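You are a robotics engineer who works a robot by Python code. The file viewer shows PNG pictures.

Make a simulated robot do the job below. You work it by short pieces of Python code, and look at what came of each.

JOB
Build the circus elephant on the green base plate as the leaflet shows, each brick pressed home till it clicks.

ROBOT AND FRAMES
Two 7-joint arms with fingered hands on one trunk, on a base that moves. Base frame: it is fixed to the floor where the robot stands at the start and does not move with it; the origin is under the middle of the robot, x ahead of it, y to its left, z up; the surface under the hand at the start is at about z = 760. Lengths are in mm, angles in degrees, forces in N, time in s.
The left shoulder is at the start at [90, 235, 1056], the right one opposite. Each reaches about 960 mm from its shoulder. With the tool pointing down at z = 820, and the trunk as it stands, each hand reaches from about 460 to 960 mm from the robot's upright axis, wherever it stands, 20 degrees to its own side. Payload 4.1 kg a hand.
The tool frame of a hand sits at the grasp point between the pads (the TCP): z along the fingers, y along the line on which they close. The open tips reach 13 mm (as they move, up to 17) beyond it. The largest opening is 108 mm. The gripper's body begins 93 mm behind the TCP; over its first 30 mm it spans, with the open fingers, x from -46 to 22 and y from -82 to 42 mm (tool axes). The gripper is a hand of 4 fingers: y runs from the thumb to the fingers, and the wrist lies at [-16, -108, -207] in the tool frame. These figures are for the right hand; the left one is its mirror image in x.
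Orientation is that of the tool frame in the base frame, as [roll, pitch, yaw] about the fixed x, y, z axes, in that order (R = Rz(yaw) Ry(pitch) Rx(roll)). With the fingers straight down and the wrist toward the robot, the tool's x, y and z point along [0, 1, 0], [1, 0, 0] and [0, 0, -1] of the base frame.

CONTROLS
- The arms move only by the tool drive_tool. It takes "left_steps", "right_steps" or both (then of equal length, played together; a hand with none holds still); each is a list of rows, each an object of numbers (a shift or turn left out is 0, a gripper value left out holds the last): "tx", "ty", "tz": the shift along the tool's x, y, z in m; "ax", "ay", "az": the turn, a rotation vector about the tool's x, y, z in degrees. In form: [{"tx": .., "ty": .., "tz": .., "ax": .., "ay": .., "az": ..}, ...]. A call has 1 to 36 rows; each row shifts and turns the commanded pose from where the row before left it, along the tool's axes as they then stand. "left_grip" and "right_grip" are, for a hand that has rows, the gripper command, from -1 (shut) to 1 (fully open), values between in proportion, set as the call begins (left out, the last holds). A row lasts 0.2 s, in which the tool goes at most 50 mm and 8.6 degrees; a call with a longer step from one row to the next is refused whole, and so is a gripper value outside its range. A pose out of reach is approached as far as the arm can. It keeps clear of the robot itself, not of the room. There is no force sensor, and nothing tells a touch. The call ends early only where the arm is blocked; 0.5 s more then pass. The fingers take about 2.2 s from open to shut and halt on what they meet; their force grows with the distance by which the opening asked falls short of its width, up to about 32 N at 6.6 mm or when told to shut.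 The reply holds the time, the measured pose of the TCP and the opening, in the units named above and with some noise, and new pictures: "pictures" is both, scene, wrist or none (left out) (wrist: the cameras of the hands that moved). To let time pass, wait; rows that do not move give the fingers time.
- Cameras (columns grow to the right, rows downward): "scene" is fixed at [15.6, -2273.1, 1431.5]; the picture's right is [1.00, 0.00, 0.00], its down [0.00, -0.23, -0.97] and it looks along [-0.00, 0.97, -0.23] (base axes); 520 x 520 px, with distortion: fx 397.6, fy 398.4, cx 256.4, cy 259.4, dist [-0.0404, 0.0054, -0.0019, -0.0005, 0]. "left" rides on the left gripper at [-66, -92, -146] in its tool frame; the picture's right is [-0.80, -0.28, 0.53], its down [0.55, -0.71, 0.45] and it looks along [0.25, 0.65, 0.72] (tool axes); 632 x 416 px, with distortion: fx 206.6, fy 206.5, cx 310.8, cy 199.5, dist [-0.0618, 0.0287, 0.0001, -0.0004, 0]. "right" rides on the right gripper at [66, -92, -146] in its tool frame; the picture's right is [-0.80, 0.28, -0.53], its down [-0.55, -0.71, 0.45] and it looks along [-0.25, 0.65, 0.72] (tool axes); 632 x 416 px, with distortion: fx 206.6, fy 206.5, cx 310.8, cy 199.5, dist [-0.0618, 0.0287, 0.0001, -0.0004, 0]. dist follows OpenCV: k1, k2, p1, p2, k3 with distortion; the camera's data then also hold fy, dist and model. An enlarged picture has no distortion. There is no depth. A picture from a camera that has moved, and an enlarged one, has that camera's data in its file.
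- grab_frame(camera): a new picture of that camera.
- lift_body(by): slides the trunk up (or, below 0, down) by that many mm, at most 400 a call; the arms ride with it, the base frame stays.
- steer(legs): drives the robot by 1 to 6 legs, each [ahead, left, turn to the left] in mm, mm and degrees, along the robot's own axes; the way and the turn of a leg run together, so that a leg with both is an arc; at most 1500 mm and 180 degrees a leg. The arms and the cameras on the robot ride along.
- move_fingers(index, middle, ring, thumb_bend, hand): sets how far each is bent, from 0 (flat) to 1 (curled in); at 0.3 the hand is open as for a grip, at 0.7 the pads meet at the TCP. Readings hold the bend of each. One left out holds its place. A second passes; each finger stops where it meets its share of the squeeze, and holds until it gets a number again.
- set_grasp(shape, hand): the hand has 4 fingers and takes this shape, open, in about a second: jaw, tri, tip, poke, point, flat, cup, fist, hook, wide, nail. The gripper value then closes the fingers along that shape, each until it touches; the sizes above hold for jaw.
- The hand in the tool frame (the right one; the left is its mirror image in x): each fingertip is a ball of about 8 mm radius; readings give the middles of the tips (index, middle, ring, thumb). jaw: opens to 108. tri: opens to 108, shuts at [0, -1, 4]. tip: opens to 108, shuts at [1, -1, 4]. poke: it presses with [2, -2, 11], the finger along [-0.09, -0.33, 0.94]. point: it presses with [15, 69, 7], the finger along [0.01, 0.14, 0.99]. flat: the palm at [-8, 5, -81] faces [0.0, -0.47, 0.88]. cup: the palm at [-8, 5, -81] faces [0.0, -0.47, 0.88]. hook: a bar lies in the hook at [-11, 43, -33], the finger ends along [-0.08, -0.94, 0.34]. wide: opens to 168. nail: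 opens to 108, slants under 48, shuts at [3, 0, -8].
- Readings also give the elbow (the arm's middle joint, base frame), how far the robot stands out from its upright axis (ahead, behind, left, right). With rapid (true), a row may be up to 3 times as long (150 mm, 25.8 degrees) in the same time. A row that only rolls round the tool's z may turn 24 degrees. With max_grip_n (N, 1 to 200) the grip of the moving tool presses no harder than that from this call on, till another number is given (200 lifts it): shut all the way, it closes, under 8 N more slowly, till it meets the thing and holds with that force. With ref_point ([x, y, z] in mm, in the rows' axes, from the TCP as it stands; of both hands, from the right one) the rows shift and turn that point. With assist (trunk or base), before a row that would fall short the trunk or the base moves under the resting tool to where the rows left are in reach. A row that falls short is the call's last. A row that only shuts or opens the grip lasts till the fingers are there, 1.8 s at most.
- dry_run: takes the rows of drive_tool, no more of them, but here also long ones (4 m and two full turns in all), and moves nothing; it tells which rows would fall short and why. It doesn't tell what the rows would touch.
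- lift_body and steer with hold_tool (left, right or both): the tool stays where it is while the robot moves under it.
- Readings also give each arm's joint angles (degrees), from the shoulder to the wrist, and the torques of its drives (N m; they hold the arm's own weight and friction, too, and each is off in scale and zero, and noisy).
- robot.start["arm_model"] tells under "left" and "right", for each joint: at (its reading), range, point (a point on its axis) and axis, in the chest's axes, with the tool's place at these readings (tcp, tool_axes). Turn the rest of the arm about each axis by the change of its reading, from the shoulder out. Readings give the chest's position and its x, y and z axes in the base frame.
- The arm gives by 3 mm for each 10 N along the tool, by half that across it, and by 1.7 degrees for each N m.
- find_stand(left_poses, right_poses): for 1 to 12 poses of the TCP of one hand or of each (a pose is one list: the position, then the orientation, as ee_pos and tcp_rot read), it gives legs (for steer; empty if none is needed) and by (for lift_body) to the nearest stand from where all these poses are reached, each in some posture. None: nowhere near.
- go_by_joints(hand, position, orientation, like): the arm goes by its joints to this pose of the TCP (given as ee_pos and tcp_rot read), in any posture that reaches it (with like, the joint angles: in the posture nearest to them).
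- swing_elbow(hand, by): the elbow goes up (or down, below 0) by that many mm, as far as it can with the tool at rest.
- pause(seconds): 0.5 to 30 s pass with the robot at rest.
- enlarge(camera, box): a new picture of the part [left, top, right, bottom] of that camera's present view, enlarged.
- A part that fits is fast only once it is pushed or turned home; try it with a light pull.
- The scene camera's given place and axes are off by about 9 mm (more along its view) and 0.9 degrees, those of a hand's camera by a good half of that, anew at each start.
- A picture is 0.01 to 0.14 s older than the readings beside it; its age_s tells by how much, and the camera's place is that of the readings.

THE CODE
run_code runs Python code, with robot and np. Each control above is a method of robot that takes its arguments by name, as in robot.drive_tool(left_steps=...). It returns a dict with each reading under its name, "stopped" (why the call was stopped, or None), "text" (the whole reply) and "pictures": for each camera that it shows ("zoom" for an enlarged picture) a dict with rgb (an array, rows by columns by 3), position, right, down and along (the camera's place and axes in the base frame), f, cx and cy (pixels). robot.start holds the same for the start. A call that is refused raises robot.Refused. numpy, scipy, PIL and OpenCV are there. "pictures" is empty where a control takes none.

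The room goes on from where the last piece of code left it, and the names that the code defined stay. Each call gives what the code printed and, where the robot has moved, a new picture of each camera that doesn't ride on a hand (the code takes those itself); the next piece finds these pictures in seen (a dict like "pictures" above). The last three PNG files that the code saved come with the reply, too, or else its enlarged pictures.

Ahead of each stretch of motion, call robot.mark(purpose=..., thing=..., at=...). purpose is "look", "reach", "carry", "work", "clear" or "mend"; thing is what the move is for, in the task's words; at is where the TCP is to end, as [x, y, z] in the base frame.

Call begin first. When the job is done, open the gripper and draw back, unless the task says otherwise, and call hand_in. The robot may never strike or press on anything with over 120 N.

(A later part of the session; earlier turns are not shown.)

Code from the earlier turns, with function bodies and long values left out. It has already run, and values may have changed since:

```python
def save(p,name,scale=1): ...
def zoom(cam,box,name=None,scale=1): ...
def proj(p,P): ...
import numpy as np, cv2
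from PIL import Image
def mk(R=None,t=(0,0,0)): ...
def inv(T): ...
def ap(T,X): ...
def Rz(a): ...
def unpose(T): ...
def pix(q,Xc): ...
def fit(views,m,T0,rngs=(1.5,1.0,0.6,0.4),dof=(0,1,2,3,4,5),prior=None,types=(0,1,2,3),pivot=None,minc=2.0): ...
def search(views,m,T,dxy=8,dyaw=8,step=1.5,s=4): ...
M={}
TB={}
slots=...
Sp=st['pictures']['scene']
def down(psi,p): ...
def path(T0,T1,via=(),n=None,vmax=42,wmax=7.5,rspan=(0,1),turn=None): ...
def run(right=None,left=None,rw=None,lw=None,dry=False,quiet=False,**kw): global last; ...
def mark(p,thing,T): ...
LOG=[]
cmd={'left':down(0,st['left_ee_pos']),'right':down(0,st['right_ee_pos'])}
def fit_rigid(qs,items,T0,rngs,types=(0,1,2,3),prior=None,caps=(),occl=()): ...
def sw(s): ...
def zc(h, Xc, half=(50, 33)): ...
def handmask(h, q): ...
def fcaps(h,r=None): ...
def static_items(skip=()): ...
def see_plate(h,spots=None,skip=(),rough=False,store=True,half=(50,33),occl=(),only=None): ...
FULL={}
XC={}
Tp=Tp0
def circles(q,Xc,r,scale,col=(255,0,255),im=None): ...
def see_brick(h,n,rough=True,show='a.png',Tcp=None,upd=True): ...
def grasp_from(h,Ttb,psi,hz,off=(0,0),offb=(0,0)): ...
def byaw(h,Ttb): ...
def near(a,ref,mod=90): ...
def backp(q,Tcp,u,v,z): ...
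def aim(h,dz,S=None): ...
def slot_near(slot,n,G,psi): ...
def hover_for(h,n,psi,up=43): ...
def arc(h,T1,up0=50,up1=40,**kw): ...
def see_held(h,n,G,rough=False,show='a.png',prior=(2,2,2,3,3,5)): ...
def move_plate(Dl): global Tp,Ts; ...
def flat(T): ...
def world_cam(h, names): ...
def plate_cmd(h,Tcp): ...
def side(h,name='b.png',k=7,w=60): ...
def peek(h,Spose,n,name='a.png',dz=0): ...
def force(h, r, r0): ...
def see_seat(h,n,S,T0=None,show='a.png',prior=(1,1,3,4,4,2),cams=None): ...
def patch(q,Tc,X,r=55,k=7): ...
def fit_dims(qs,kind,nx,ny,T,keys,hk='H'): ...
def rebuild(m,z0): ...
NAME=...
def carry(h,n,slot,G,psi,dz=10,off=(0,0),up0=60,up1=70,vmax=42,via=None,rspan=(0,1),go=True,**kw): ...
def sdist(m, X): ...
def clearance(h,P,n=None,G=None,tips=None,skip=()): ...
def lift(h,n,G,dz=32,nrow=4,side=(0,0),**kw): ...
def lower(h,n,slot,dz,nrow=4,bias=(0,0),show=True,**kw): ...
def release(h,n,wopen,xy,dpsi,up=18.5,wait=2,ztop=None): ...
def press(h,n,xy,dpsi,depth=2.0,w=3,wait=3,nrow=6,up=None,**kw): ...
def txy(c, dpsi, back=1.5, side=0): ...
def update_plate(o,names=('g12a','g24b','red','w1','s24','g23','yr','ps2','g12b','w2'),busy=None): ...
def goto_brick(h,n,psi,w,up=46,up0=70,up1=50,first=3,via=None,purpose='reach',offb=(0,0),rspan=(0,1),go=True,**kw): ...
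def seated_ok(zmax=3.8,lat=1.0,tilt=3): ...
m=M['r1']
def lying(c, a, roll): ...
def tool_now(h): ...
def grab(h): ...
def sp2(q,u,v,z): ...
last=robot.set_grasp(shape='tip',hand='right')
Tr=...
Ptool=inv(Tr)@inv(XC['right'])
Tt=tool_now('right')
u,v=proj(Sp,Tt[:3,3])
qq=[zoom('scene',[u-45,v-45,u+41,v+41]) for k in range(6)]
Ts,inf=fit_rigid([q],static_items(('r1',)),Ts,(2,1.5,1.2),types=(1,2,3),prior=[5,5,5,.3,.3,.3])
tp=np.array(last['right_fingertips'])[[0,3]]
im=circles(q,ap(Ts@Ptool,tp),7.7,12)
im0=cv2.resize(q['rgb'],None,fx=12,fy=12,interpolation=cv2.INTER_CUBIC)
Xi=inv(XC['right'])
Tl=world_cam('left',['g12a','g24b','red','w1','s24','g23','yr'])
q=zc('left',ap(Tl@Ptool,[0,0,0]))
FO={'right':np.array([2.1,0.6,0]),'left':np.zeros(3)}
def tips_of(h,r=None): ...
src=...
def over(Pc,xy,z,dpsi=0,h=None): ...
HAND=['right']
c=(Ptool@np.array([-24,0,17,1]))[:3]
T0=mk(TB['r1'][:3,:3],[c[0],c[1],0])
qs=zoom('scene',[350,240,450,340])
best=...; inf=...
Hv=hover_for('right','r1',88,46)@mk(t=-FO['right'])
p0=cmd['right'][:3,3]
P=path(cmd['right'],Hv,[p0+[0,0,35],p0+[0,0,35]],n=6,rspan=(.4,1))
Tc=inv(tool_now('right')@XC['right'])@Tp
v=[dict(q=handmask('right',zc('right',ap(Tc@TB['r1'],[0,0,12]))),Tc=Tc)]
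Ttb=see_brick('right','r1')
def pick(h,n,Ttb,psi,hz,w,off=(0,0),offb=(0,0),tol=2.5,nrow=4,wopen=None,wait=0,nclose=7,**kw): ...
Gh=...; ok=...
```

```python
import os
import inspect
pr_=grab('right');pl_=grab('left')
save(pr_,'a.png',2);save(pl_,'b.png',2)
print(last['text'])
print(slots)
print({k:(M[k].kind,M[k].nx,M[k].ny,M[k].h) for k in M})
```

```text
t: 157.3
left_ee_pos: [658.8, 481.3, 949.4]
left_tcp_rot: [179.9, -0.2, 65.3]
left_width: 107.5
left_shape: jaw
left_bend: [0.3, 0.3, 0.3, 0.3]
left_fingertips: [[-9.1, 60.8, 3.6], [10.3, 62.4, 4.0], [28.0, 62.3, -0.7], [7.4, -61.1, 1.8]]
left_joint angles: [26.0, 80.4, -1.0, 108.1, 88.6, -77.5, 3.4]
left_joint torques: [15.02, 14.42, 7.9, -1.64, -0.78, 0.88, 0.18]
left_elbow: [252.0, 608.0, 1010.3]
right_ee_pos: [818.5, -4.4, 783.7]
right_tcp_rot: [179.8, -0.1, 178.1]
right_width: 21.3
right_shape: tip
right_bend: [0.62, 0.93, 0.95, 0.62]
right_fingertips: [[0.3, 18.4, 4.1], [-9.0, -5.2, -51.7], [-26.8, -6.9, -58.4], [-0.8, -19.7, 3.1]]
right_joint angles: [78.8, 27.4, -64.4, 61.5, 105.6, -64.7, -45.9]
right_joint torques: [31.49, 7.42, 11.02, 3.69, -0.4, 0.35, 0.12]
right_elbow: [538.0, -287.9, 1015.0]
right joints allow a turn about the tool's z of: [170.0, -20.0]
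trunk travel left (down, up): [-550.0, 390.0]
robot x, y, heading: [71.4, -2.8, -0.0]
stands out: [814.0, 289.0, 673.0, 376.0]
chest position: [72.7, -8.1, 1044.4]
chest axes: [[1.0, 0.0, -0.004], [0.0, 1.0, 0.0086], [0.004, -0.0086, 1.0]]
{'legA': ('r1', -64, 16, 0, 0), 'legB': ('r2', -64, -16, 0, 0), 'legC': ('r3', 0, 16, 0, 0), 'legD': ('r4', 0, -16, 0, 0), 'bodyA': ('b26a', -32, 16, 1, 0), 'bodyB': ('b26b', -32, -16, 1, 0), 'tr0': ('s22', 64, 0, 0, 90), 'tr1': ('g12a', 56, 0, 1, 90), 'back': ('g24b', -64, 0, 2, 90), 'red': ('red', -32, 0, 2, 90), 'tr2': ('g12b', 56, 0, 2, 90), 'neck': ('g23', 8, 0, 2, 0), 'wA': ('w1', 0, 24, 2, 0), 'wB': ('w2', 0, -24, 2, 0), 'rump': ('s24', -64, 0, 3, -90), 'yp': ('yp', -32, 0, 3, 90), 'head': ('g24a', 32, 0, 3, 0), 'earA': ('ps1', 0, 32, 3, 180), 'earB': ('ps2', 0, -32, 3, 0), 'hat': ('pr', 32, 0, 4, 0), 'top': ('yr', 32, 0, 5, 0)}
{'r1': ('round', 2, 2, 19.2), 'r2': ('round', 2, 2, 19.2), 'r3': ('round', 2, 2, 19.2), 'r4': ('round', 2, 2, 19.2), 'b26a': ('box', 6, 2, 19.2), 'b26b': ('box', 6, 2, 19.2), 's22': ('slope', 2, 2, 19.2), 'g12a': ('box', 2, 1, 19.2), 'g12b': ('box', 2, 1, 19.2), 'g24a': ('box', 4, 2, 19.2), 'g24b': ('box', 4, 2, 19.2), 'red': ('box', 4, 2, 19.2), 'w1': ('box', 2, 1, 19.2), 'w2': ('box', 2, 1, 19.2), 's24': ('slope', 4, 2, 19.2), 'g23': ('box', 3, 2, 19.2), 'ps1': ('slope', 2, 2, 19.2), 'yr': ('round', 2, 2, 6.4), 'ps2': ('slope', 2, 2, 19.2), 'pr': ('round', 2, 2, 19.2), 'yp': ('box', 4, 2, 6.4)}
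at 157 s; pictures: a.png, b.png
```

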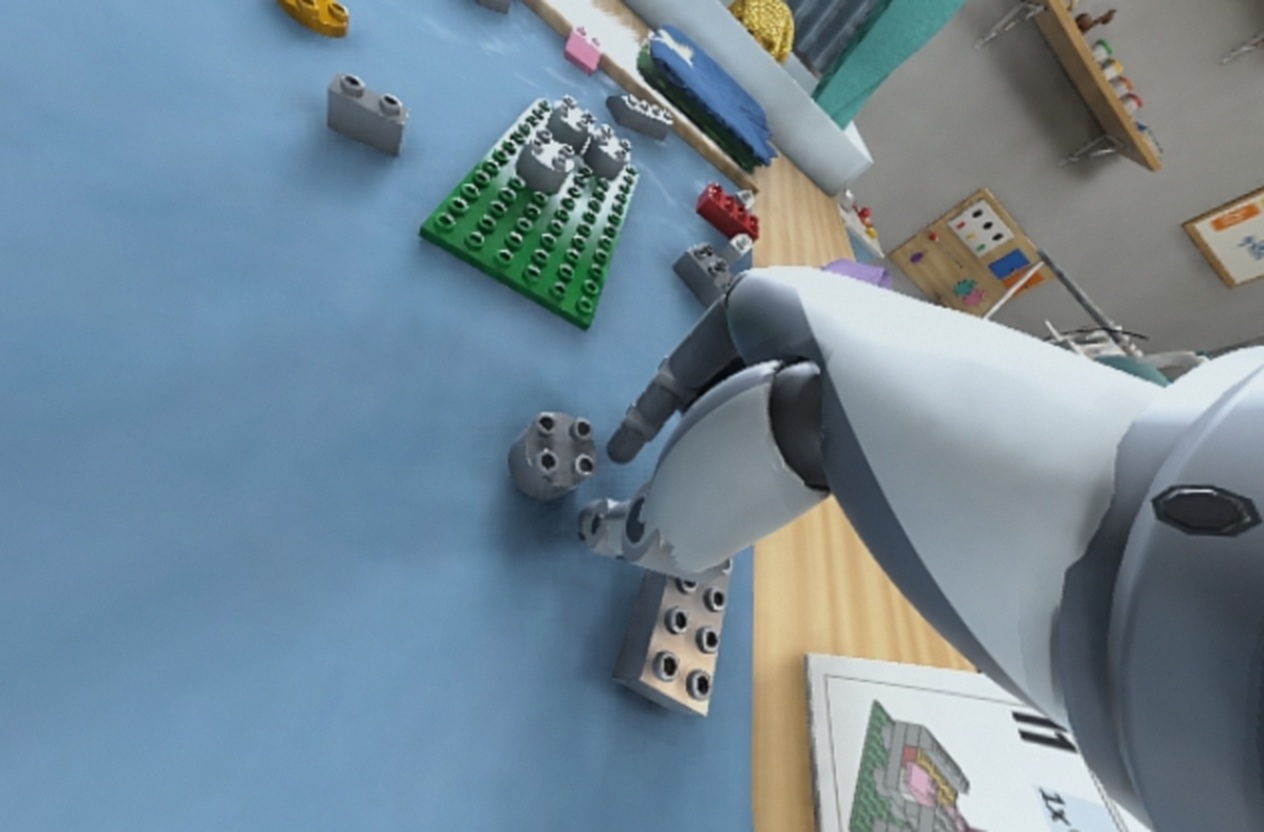

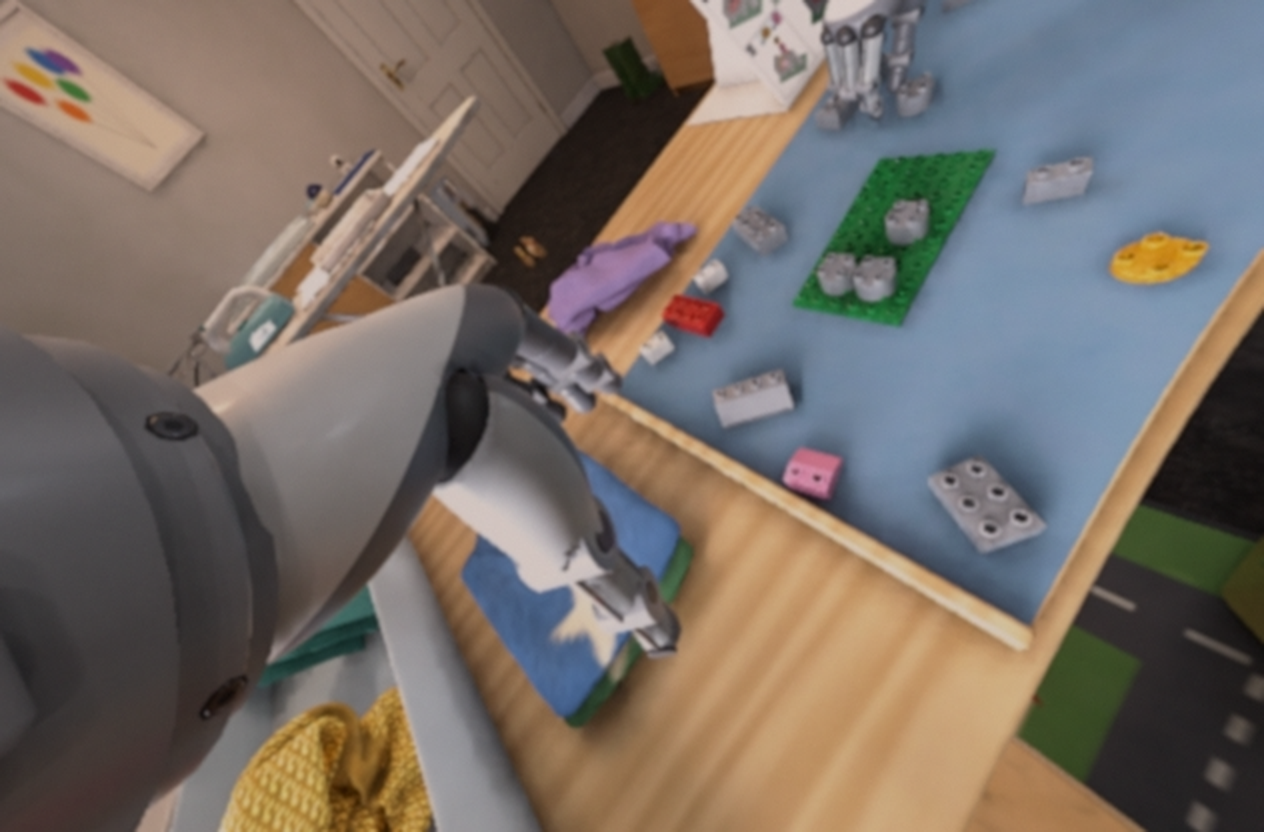

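```python
h='right';n='r1';m=M[n]
grab(h);Tc=inv(tool_now(h)@XC[h])@Tp
q=zoom(h,[225,195,325,261])
full=FULL[h]
# centre of stud tops in the enlarged picture
K=np.array([[full['f'],0,full['cx']],[0,full['fy'],full['cy']],[0,0,1]])
nn=cv2.undistortPoints(np.array([[[282.,222.]]]),K,np.array(full['dist']))[0,0]
u,v=nn*q['f']+[q['cx'],q['cy']]
p=backp(q,Tc,u,v,23.4);print(p,ap(Tp,p))
best=None
vs=[dict(q=handmask(h,q),Tc=Tc,caps=fcaps(h))]
for a in range(0,90,15):
    T,s=search(vs,m,mk(Rz(a),[p[0],p[1],0]),5,8)
    if best is None or s>best[1]: best=(T,s)
print(unpose(Tp@best[0]),best[1]);TB[n]=best[0]
Ttb=see_brick(h,n);print(unpose(Ttb),unpose(cmd[h]@Ttb))
for c,P,r in LOG:
    if r.get('right_shape')=='tri': print(r['t'],r['right_width'],r['right_fingertips'],np.round(r['right_ee_pos']))
```

```text
[180.31  44.56  23.4 ] [789.29  -6.72 790.7 ]
[789.89  -6.2  767.3    0.02   0.06 -69.3 ] 0.3
r1 n 176 rms 0.43 frac 0.93 vs predicted [ 0.08  0.37 -0.18 -0.04 -0.07  3.44] sd [0.14 0.13 0.3  0.16 0.16 0.32]
[  28.71   -2.11   16.12  179.95    0.29 -115.99] [791.62  -5.51 767.99  -0.05  -0.29 -66.01]
11.7 51.2 [[8.7, 33.3, 4.3], [-9.6, 34.3, 3.9], [-27.0, -8.3, -60.2], [-2.3, -33.6, 2.2]] [721. -16. 784.]
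13.7 51.6 [[8.7, 33.3, 4.3], [-9.6, 34.3, 3.9], [-27.0, -8.3, -60.2], [-2.3, -33.6, 2.2]] [779.  36. 809.]
14.8 51.6 [[8.7, 33.3, 4.3], [-9.6, 34.3, 3.9], [-27.0, -8.3, -60.2], [-2.3, -33.6, 2.2]] [776.  37. 785.]
16.5 12.7 [[10.9, 12.4, 5.9], [-8.9, 16.6, 5.3], [-27.0, -8.3, -60.2], [-0.9, -22.8, 4.3]] [776.  38. 785.]
19.0 0.0 [[11.1, 8.0, 5.3], [-11.2, -10.2, -4.0], [-26.3, -5.5, -69.6], [3.3, 3.8, 0.3]] [726. 256. 807.]
38.4 49.1 [[9.1, 32.9, 3.1], [-9.8, 31.6, 3.9], [-26.9, -7.9, -59.9], [-3.5, -33.8, 2.5]] [ 760. -121.  812.]
39.6 49.1 [[9.1, 32.9, 3.1], [-9.8, 31.6, 3.9], [-26.9, -7.9, -59.9], [-3.5, -33.8, 2.5]] [ 762. -123.  786.]
40.9 26.6 [[9.0, 20.9, 4.5], [-9.5, 20.2, 3.6], [-26.8, -8.0, -61.0], [-0.9, -19.1, 1.4]] [ 762. -123.  786.]
42.2 22.4 [[9.4, 19.9, 4.7], [-9.3, 17.8, 3.9], [-26.3, -6.9, -64.3], [-1.8, -19.1, 3.3]] [ 759. -114.  816.]
45.1 22.4 [[8.9, 18.2, 4.5], [-9.3, 17.8, 3.9], [-26.7, -7.9, -60.5], [-1.8, -19.1, 3.3]] [693. 248. 805.]
46.4 25.2 [[9.7, 20.7, 4.8], [-8.6, 20.8, 3.2], [-26.7, -7.9, -60.5], [-0.8, -21.2, 2.6]] [692. 248. 794.]
47.6 25.7 [[9.7, 20.7, 4.8], [-8.6, 20.8, 3.2], [-26.7, -7.9, -60.5], [-0.8, -21.2, 2.6]] [692. 248. 790.]
49.4 31.5 [[10.3, 23.8, 5.8], [-9.0, 24.0, 3.5], [-26.9, -6.6, -59.9], [-2.2, -23.8, 3.2]] [692. 249. 794.]
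50.7 22.2 [[9.9, 14.2, 3.0], [-10.0, 18.6, 3.6], [-26.9, -6.8, -64.5], [0.0, -15.0, 2.3]] [692. 249. 794.]
53.3 37.8 [[9.6, 27.2, 4.2], [-9.1, 27.3, 4.5], [-26.6, -8.4, -60.7], [-1.7, -27.8, 2.7]] [692. 248. 818.]
55.2 5.8 [[8.2, 7.5, 2.1], [-10.2, 7.1, 1.4], [-27.0, -8.0, -62.1], [2.2, -5.3, 1.9]] [702. 230. 818.]
56.7 7.2 [[9.7, 9.4, 4.1], [-9.9, 9.2, 3.2], [-27.0, -7.3, -59.6], [0.0, -11.9, 3.3]] [703. 233. 808.]
57.9 7.7 [[9.7, 9.4, 4.1], [-9.7, 8.7, 2.4], [-27.0, -7.3, -59.6], [0.0, -11.9, 3.3]] [704. 231. 806.]
58.6 7.7 [[9.7, 9.4, 4.1], [-8.6, 9.9, 1.9], [-27.0, -7.3, -59.6], [0.0, -11.9, 3.3]] [704. 232. 806.]
59.7 6.1 [[10.7, 11.5, 4.5], [-8.2, 11.0, 4.9], [-27.0, -7.3, -59.6], [0.0, -11.9, 3.3]] [719. 165. 832.]
62.4 44.3 [[10.0, 30.9, 3.9], [-8.7, 31.2, 5.1], [-27.0, -7.3, -59.6], [-2.9, -32.5, 2.5]] [ 822. -241.  812.]
63.7 44.3 [[10.0, 30.9, 3.9], [-8.7, 31.2, 5.1], [-27.0, -7.3, -59.6], [-2.9, -32.5, 2.5]] [ 820. -242.  785.]
65.2 23.1 [[9.4, 18.5, 4.0], [-9.6, 19.0, 4.3], [-26.4, -6.8, -65.2], [0.1, -18.2, 2.8]] [ 820. -242.  786.]
68.7 23.8 [[9.6, 20.7, 4.7], [-10.3, 21.0, 4.1], [-27.1, -7.5, -60.1], [-1.5, -20.6, 3.7]] [739. 232. 800.]
72.2 46.9 [[8.9, 31.7, 4.6], [-9.7, 31.0, 4.5], [-27.1, -7.5, -60.1], [-3.7, -31.8, 3.0]] [ 820. -243.  814.]
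73.4 46.9 [[8.9, 31.7, 4.6], [-9.7, 31.0, 4.5], [-27.1, -7.5, -60.1], [-3.7, -31.8, 3.0]] [ 819. -235.  785.]
75.1 22.8 [[9.6, 17.5, 4.2], [-9.9, 17.8, 4.6], [-26.9, -6.6, -64.6], [0.0, -17.8, 3.1]] [ 819. -235.  785.]
76.4 21.2 [[9.6, 17.5, 4.2], [-8.6, 18.4, 4.2], [-26.8, -7.4, -64.1], [-1.1, -18.5, 2.5]] [ 820. -234.  818.]
80.1 18.9 [[8.8, 17.6, 3.4], [-8.6, 17.4, 4.6], [-27.0, -8.2, -61.7], [-1.5, -20.4, 2.9]] [737. 232. 802.]
81.0 18.9 [[8.8, 17.6, 3.4], [-8.6, 17.4, 4.6], [-27.0, -8.2, -61.7], [-1.5, -20.4, 2.9]] [731. 233. 796.]
82.1 22.1 [[9.3, 19.1, 4.0], [-8.8, 20.1, 4.9], [-27.0, -8.2, -61.7], [-0.5, -21.5, 4.0]] [733. 232. 792.]
84.4 38.0 [[9.6, 28.2, 3.7], [-8.8, 27.7, 3.7], [-27.0, -8.2, -59.9], [-2.3, -27.5, 2.3]] [733. 232. 814.]
87.9 3.0 [[8.4, 9.0, 4.1], [-9.9, 7.6, 3.4], [-27.0, -6.7, -59.9], [0.6, -11.1, 4.6]] [732. 234. 806.]
88.9 1.8 [[9.9, 8.6, 3.9], [-9.0, 7.9, 5.4], [-26.6, -7.1, -59.2], [2.4, -10.2, 3.2]] [738. 217. 838.]
92.3 46.3 [[10.5, 30.9, 4.2], [-9.0, 31.2, 3.6], [-26.6, -7.1, -59.2], [-2.3, -31.8, 3.3]] [ 892. -264.  813.]
93.5 46.3 [[10.5, 30.9, 4.2], [-9.0, 31.2, 3.6], [-26.6, -7.1, -59.2], [-2.3, -31.8, 3.3]] [ 893. -267.  786.]
94.8 23.3 [[9.2, 19.9, 4.4], [-8.8, 19.6, 4.6], [-26.7, -7.0, -60.3], [-1.3, -20.9, 3.2]] [ 894. -267.  788.]
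96.7 18.8 [[10.4, 18.3, 4.8], [-8.6, 17.8, 5.5], [-27.1, -6.9, -60.5], [-0.7, -19.1, 3.6]] [ 894. -267.  817.]
100.7 19.2 [[10.4, 18.3, 4.8], [-8.1, 18.5, 4.1], [-27.1, -6.9, -60.5], [-0.7, -19.1, 3.6]] [709. 162. 803.]
102.3 21.2 [[10.8, 18.8, 4.1], [-9.7, 18.8, 3.8], [-27.1, -6.9, -60.5], [-1.2, -20.8, 3.7]] [709. 166. 794.]
104.5 38.7 [[9.4, 28.5, 4.4], [-9.5, 26.9, 4.3], [-26.3, -7.3, -59.3], [-1.5, -27.6, 2.9]] [708. 167. 816.]
108.0 1.3 [[9.8, 7.1, 3.4], [-9.2, 6.5, 2.8], [-26.5, -8.2, -59.9], [0.8, -9.8, 4.2]] [710. 169. 807.]
111.1 2.1 [[10.3, 10.1, 5.0], [-9.9, 8.8, 3.9], [-26.5, -8.2, -59.9], [0.9, -10.9, 3.8]] [843. -89. 829.]
135.5 46.6 [[8.6, 31.7, 3.5], [-10.0, 32.1, 4.2], [-26.8, -8.2, -59.2], [-3.4, -32.8, 3.0]] [776.  11. 786.]
136.8 24.2 [[9.8, 18.2, 3.6], [-10.3, 18.6, 4.0], [-27.2, -8.3, -60.0], [-1.3, -21.2, 2.8]] [777.  11. 786.]
138.1 19.3 [[9.5, 15.8, 3.9], [-8.9, 16.1, 4.0], [-27.2, -7.1, -65.9], [-0.4, -15.4, 2.5]] [777.  10. 810.]
139.0 20.1 [[9.6, 17.8, 4.8], [-9.0, 18.2, 4.0], [-27.5, -7.3, -59.5], [-1.5, -19.7, 2.5]] [777.  10. 799.]
141.7 41.4 [[8.6, 28.7, 5.2], [-8.4, 29.2, 4.5], [-27.5, -7.3, -59.5], [-1.9, -30.3, 3.6]] [776.   8. 786.]
144.7 18.6 [[10.6, 16.9, 4.5], [-10.0, 17.6, 3.5], [-27.2, -6.7, -61.8], [-1.2, -18.3, 3.1]] [776.   8. 786.]
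146.6 19.1 [[10.6, 16.9, 4.5], [-10.0, 17.6, 3.5], [-27.2, -8.4, -60.0], [-1.2, -18.3, 3.1]] [795. -11. 814.]
at 157 s; pictures: a.png
```

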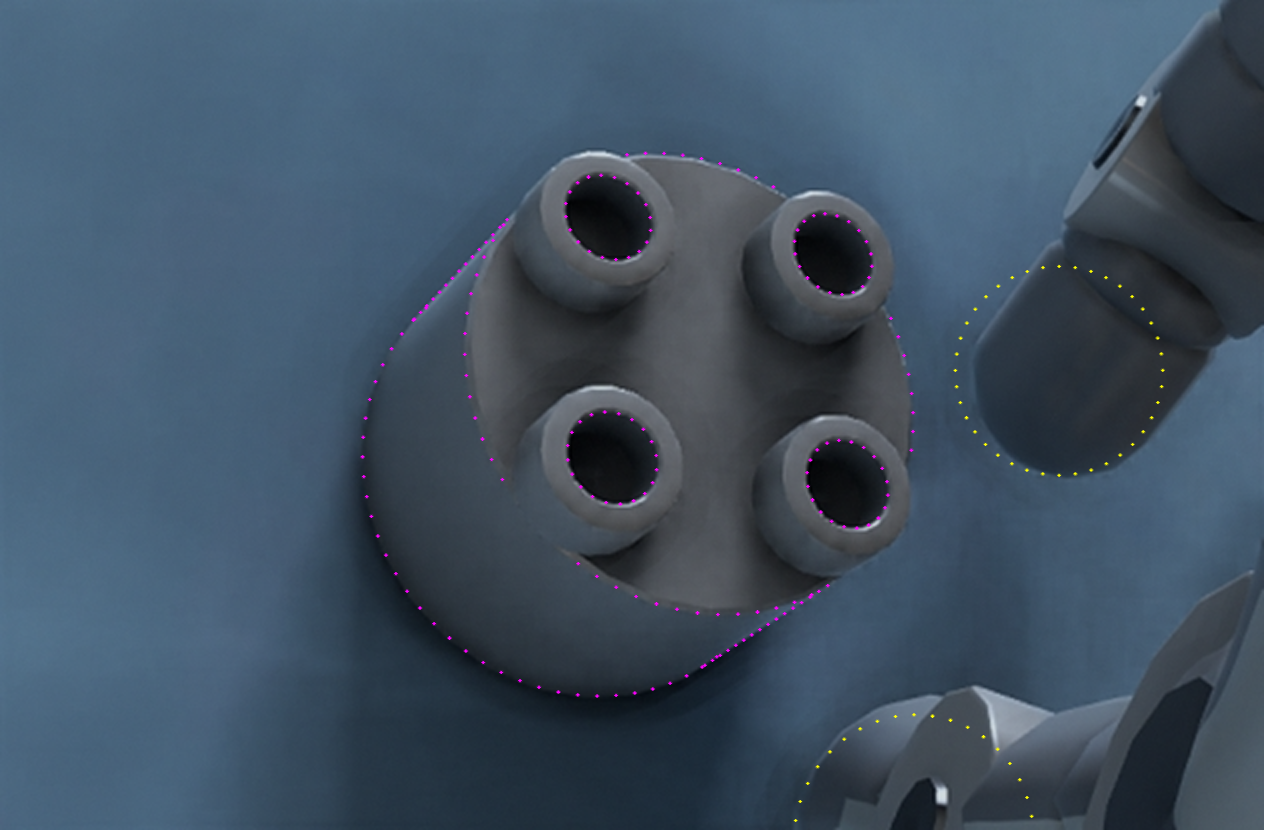

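```python
h='right';n='r1'
TB[n]=flat(inv(Tp)@tool_now(h)@Ttb)
Hv=down(94,(cmd[h]@Ttb)[:3,3]+[0,0,46])@mk(t=-FO[h]);p0=cmd[h][:3,3]
P=path(cmd[h],Hv,[p0+[2,0,32],p0+[0,0,34]],n=5,rspan=(.4,1))
print(run(right=P,dry=True).split('\n')[0],clearance(h,P))
mark('mend',NAME[n],Hv);run(right=P)
last=robot.set_grasp(shape='tri',hand='right');print(last['right_fingertips'])
Ttb=see_brick(h,n);print(unpose(Ttb))
```

```text
every row is in reach tip-r1:12 tip-r1:12 tip-r1:15 tip-r1:13 tip-r1:12
t=158.7 right at [792.   -6.2 814. ] psi 94.0 off(base) [-1.75 -0.23  0.01] rot(tool) [-0.1  0.1  0. ] w 22.0
[[8.9, 59.3, 4.2], [-9.5, 58.3, 3.5], [-26.8, -6.9, -58.4], [-6.6, -59.1, 3.2]]
r1 n 172 rms 0.38 frac 0.91 vs predicted [-0.04 -0.16 -0.31 -0.02 -0.05 -0.01] sd [0.16 0.2  0.42 0.17 0.17 0.37]
[   2.03   -0.16   46.28 -179.66    0.23 -110.19]
at 160 s; pictures: scene, a.png
```

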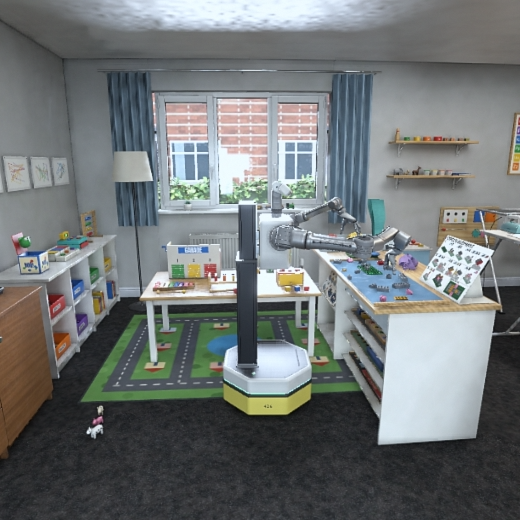

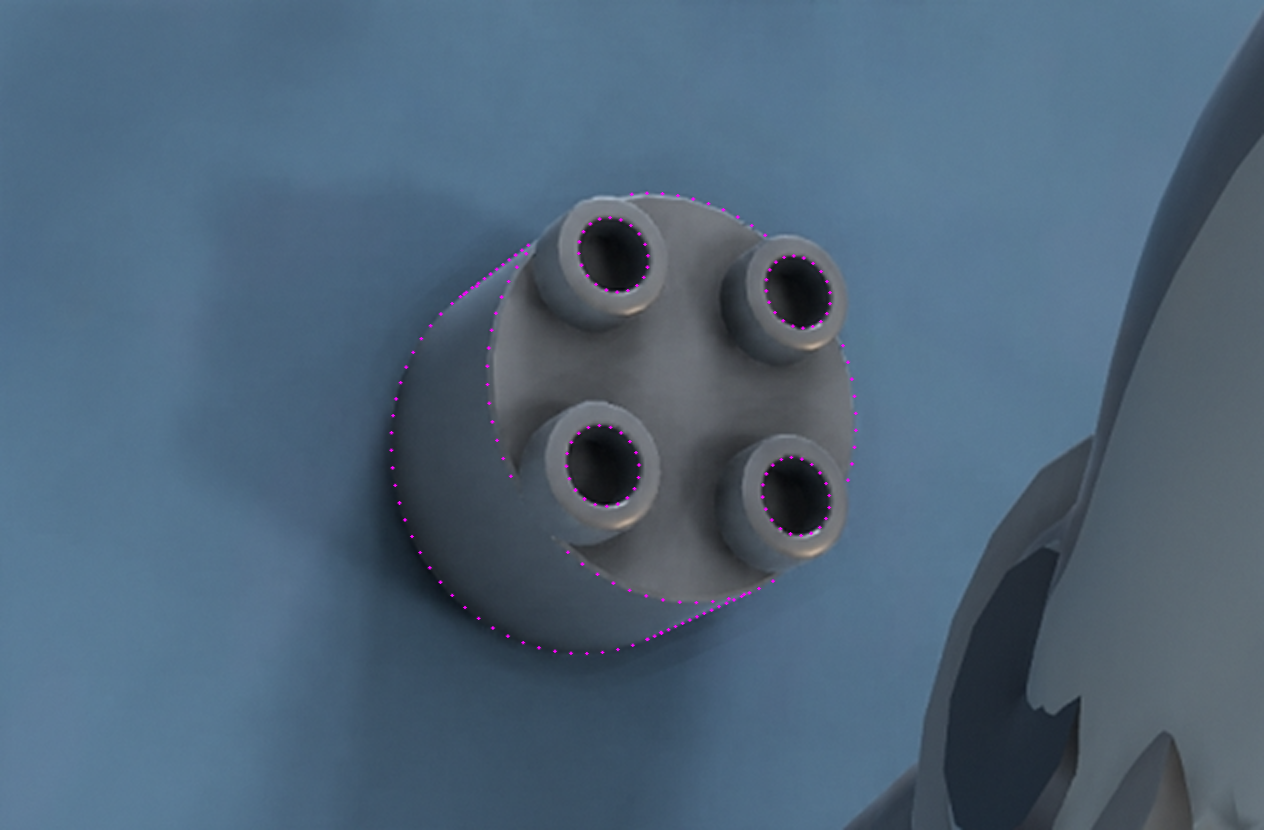

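```python
G,ok=pick(h,n,Ttb,94,17.5,22,off=(1.0,0),wopen=46,wait=2,nrow=5,nclose=7,max_grip_n=7);print(ok)
```

```text
t=162.6 right at [791.9  -6.8 785. ] psi 94.0 off(base) [-0.98 -0.01 -0.22] rot(tool) [-0.2  0.4  0. ] w 46.6
r1 n 155 rms 0.37 frac 0.91 vs predicted [ 0.54 -0.34  0.1  -0.02 -0.03  0.01] sd [0.16 0.2  0.35 0.17 0.17 0.34]
brick in tool [   1.41    1.1    17.27 -179.67    0.35 -110.21] off [ 0.31  0.5  -0.23] [[9.2, 30.2, 3.8], [-9.7, 30.3, 4.4], [-27.2, -7.4, -59.5], [-3.6, -30.9, 3.0]]
t=165.3 right at [791.6  -7.  785.3] psi 94.0 off(base) [-1.01 -0.6  -0.1 ] rot(tool) [-0.1  0.4  0. ] w 21.4
[[9.1, 14.4, 4.1], [-9.8, 18.0, 4.8], [-26.8, -6.3, -66.1], [-1.3, -20.1, 2.8]]
r1 in tool [  -1.86    0.73   17.13  178.37    2.41 -101.62] n 61 frac 0.80 slip [ 1.01  2.85  0.3  -2.17 -1.95 -8.61]
True
at 165 s; pictures: scene, b.png, a.png
```

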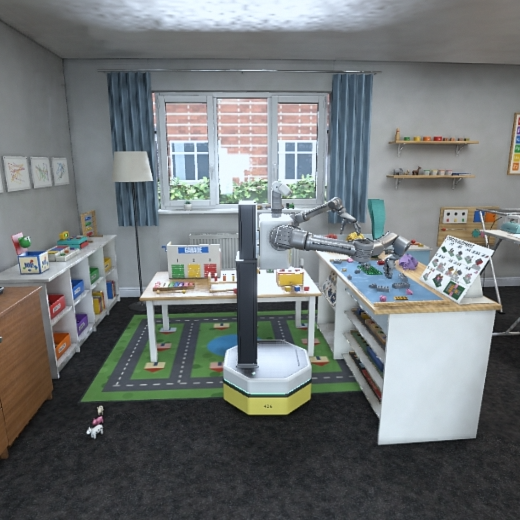

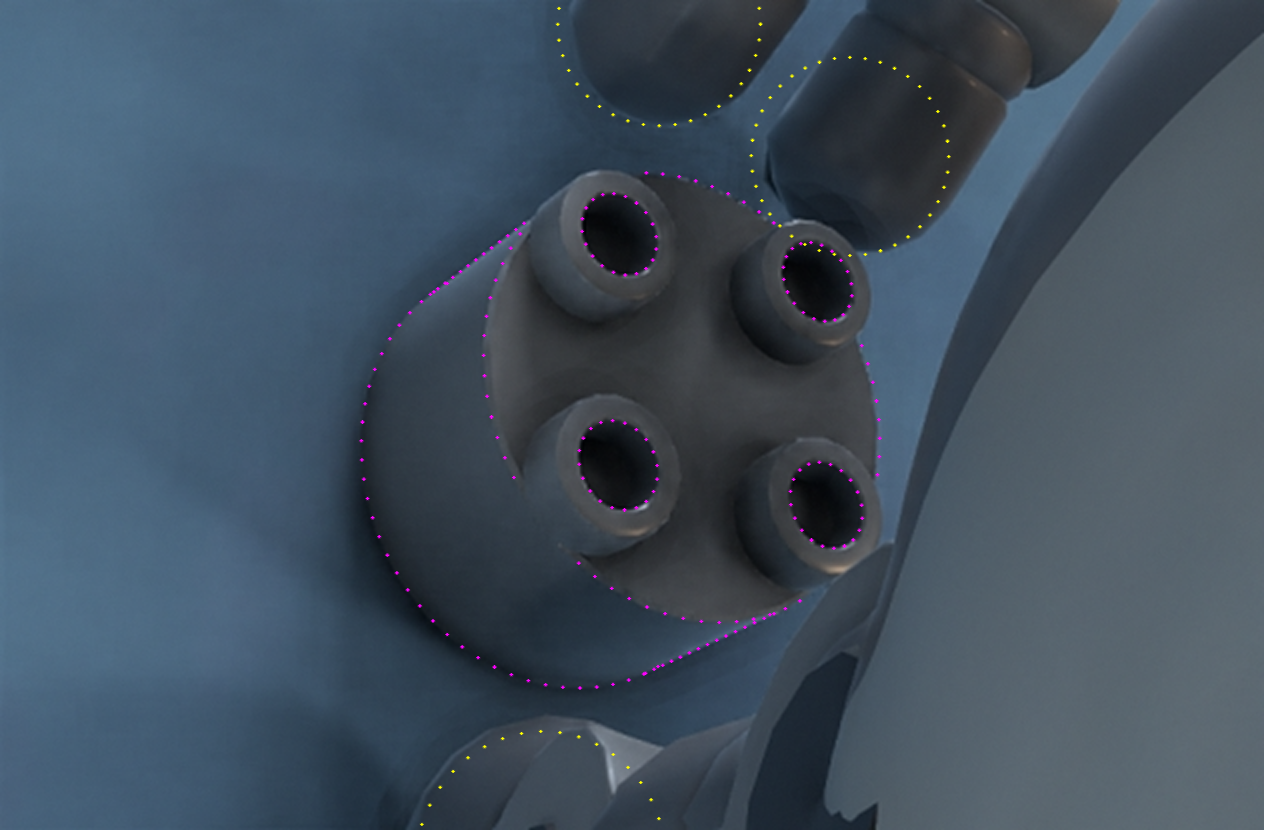

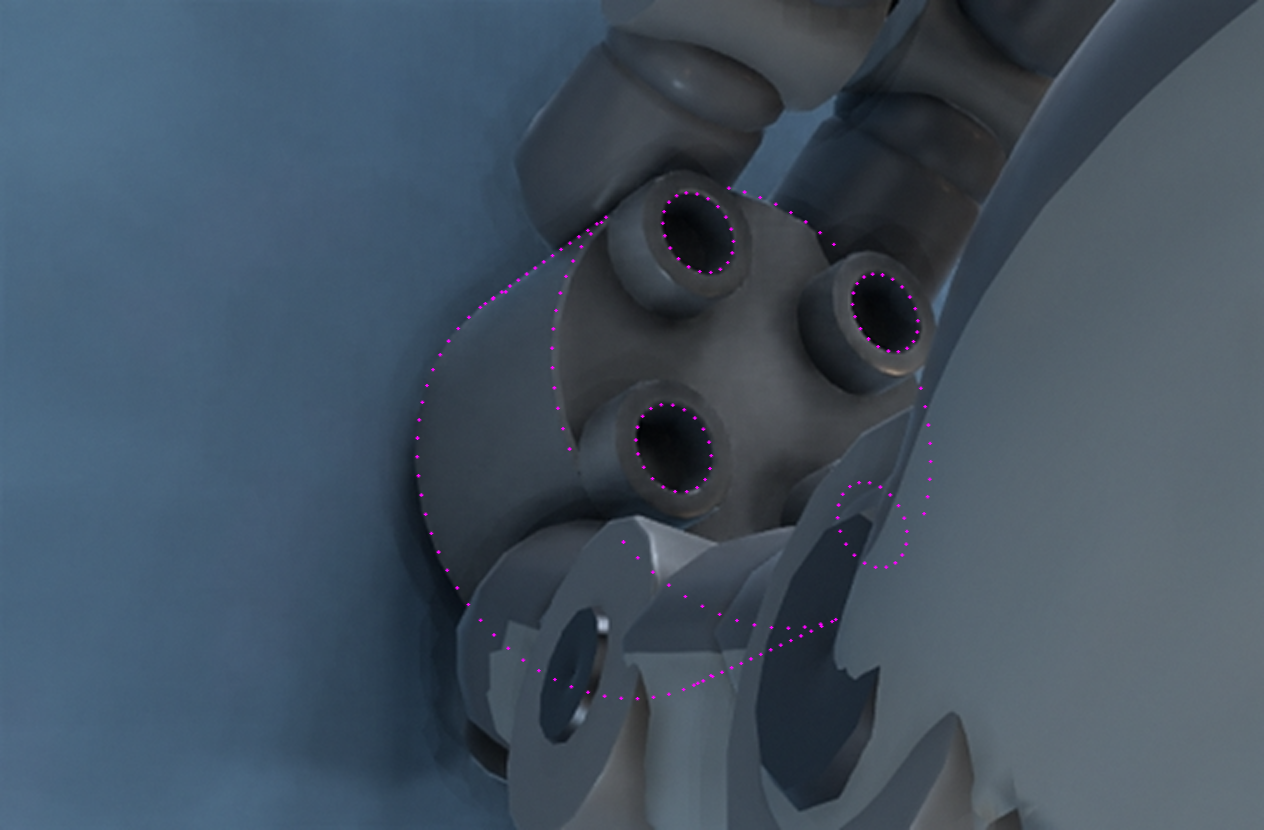

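```python
print(last['right_bend'],last['right_fingertips'])
G,inf=see_held(h,n,G)
import numpy as np
A=[]
for c,P,r in LOG:
    if r.get('right_shape') in('tri','jaw','tip'):
        A.append([*r['right_bend'],*np.array(r['right_fingertips'])[:,1]])
A=np.array(A)
for k in (0,1,3):
    ok=(A[:,k]>0.5)&(A[:,k]<0.72);c=np.polyfit(A[ok,k],A[ok,4+k],1);print(k,c,np.std(np.polyval(c,A[ok,k])-A[ok,4+k]),np.polyval(c,[.6,.62,.63,.64,.65]))
```

```text
[0.65, 0.62, 0.99, 0.61] [[9.1, 14.4, 4.1], [-9.8, 18.0, 4.8], [-26.8, -6.3, -66.1], [-1.3, -20.1, 2.8]]
r1 in tool [  -1.67    0.26   16.75  178.18    2.86 -101.55] n 65 frac 0.83 slip [ 0.44 -0.28  0.35 -0.2  -0.45 -0.09]
0 [-136.83  102.92] 0.9305251757769385 [20.82 18.08 16.72 15.35 13.98]
1 [-132.69  100.6 ] 0.7303444809934807 [20.99 18.33 17.01 15.68 14.35]
3 [ 132.53 -101.79] 1.6836057664440724 [-22.27 -19.62 -18.3  -16.97 -15.65]
at 165 s; pictures: a.png
```

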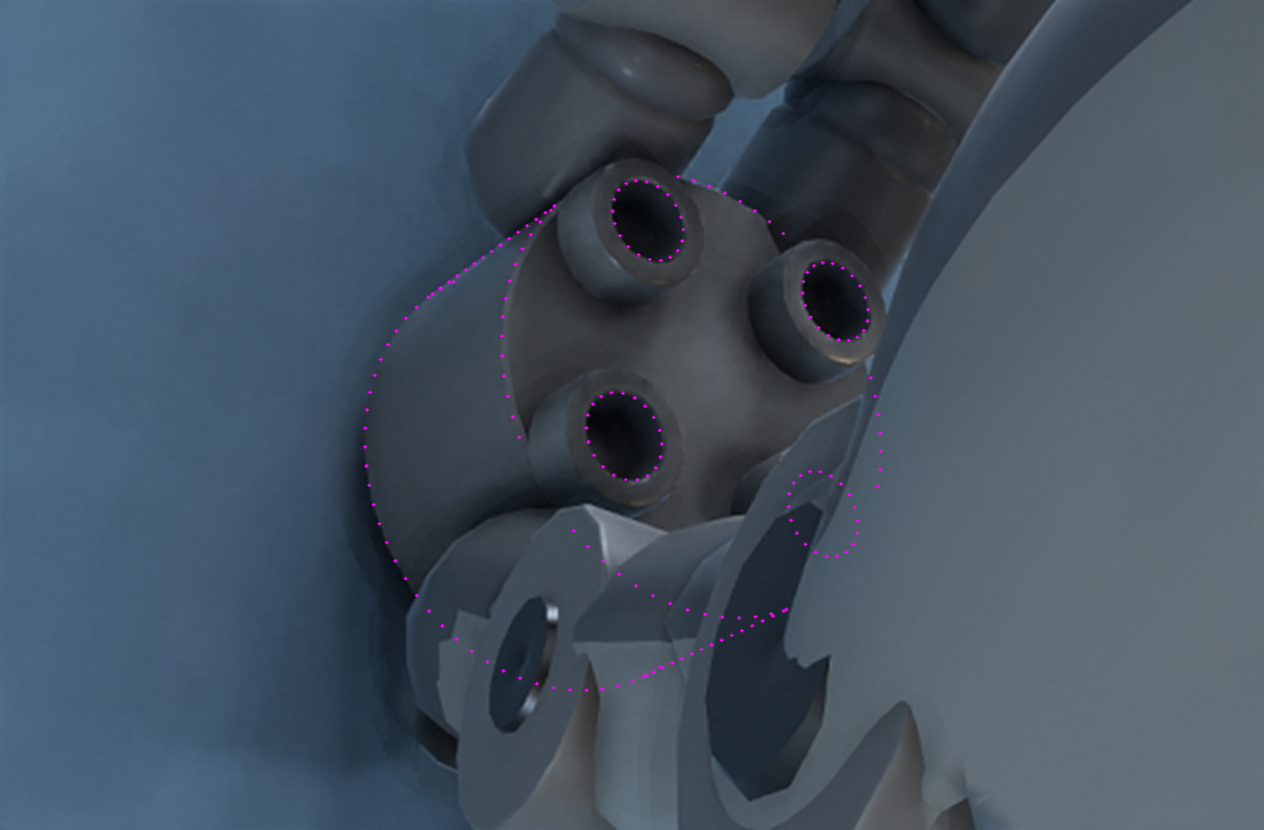

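```python
mark('reach',NAME[n],cmd[h])
last=robot.move_fingers(index=0.632,middle=0.638,thumb_bend=0.62,hand='right');print(last['t'],last['stopped'],last['right_bend'],last['right_fingertips'],last['right_width'])
G,inf=see_held(h,n,G,rough=True,prior=(4,4,1.5,3,3,6))
```

```text
166.6 None [0.62, 0.61, 0.97, 0.62] [[8.7, 18.2, 4.0], [-10.5, 19.0, 4.8], [-27.2, -7.8, -63.3], [-0.8, -21.9, 3.7]] 25.5
r1 in tool [  -1.89   -0.7    17.86 -179.91    0.81 -101.91] n 90 frac 0.84 slip [ 0.93  0.05 -1.16  1.93  2.04  0.4 ]
at 167 s; pictures: scene, a.png
```

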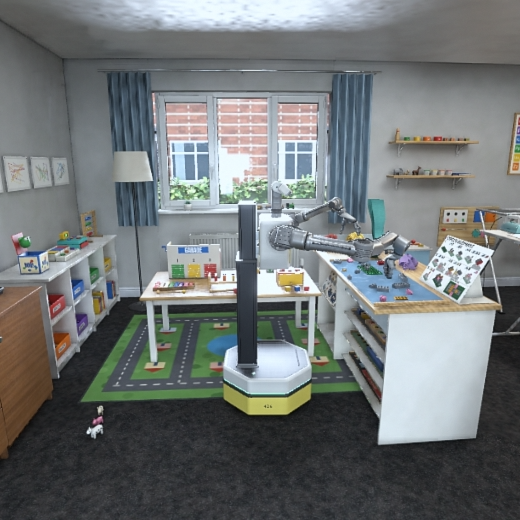

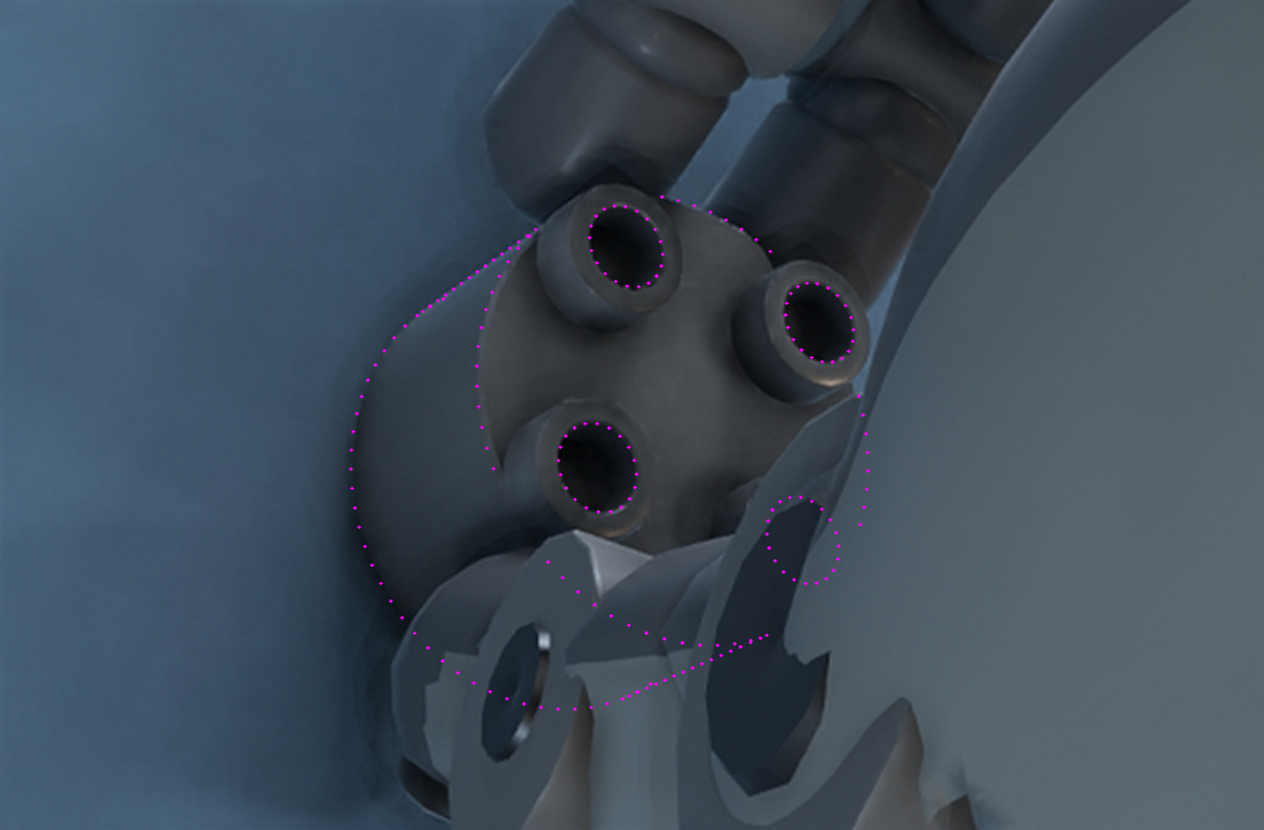

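```python
last=robot.move_fingers(index=0.645,middle=0.658,thumb_bend=0.638,hand='right');print(last['t'],last['stopped'],last['right_bend'],last['right_fingertips'],last['right_width'])
G,inf=see_held(h,n,G,rough=True,prior=(4,4,1.5,3,3,6))
```

```text
167.8 None [0.63, 0.62, 0.97, 0.64] [[9.1, 15.9, 4.4], [-8.9, 16.6, 4.1], [-27.2, -7.8, -63.3], [-0.4, -20.8, 3.6]] 23.8
r1 in tool [ -0.02  -0.49  17.57 179.93   2.33 -97.5 ] n 76 frac 0.85 slip [-0.59 -1.79  0.3  -0.28 -1.52 -4.41]
at 168 s; pictures: scene, a.png
```

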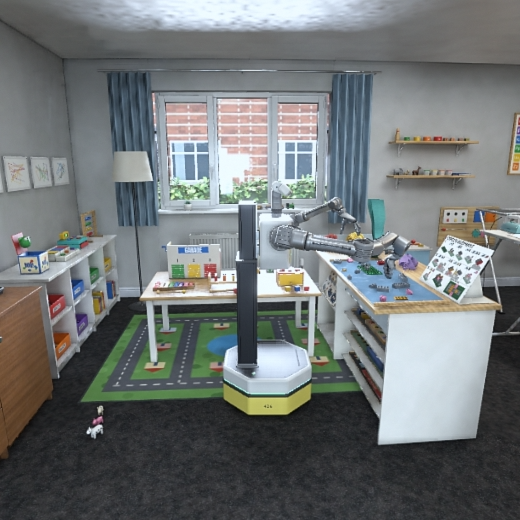

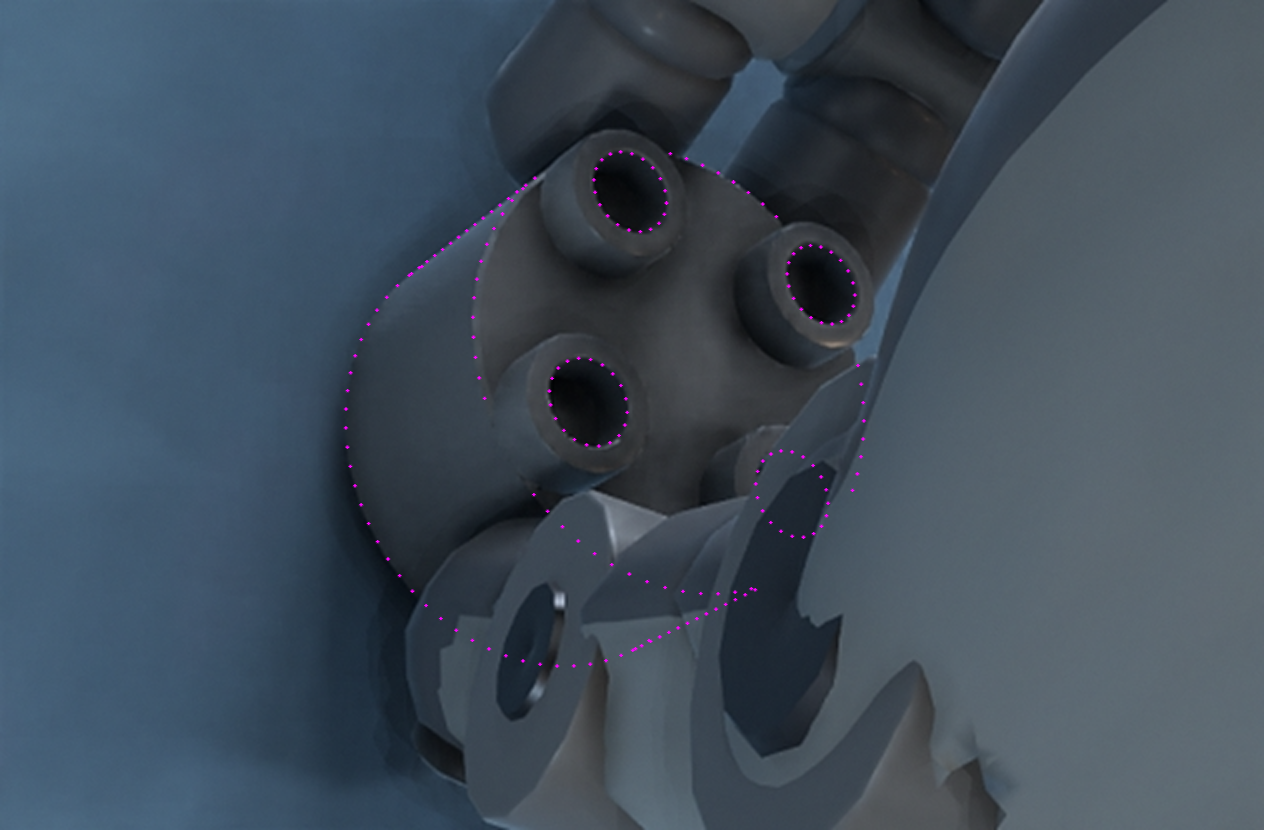

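```python
G,ok=lift(h,n,G,30,side=(-2,6));print(ok)
S,_=carry(h,n,'legC',G,90,dz=9,off=(0,2.5),up0=25,up1=45,go=False)
```

```text
t=169.5 right at [789.3  -1.1 815.8] psi 93.9 off(base) [-1.31 -0.7   0.4 ] rot(tool) [-0.2  0.3  0.1] w 21.9
[[7.7, 15.5, 4.0], [-9.6, 16.4, 5.1], [-27.2, -7.8, -63.3], [-0.6, -18.5, 2.2]]
r1 in tool [  1.47  -0.27  16.53 178.12   2.62 -96.55] n 79 frac 0.90 slip [-0.37 -1.45  1.06 -1.85 -0.27 -0.96]
True
7 psi 89.7 every row is in reach
clearance on the way - - - - r4:22 r4:6 r4:3
at 169 s; pictures: scene, a.png
```

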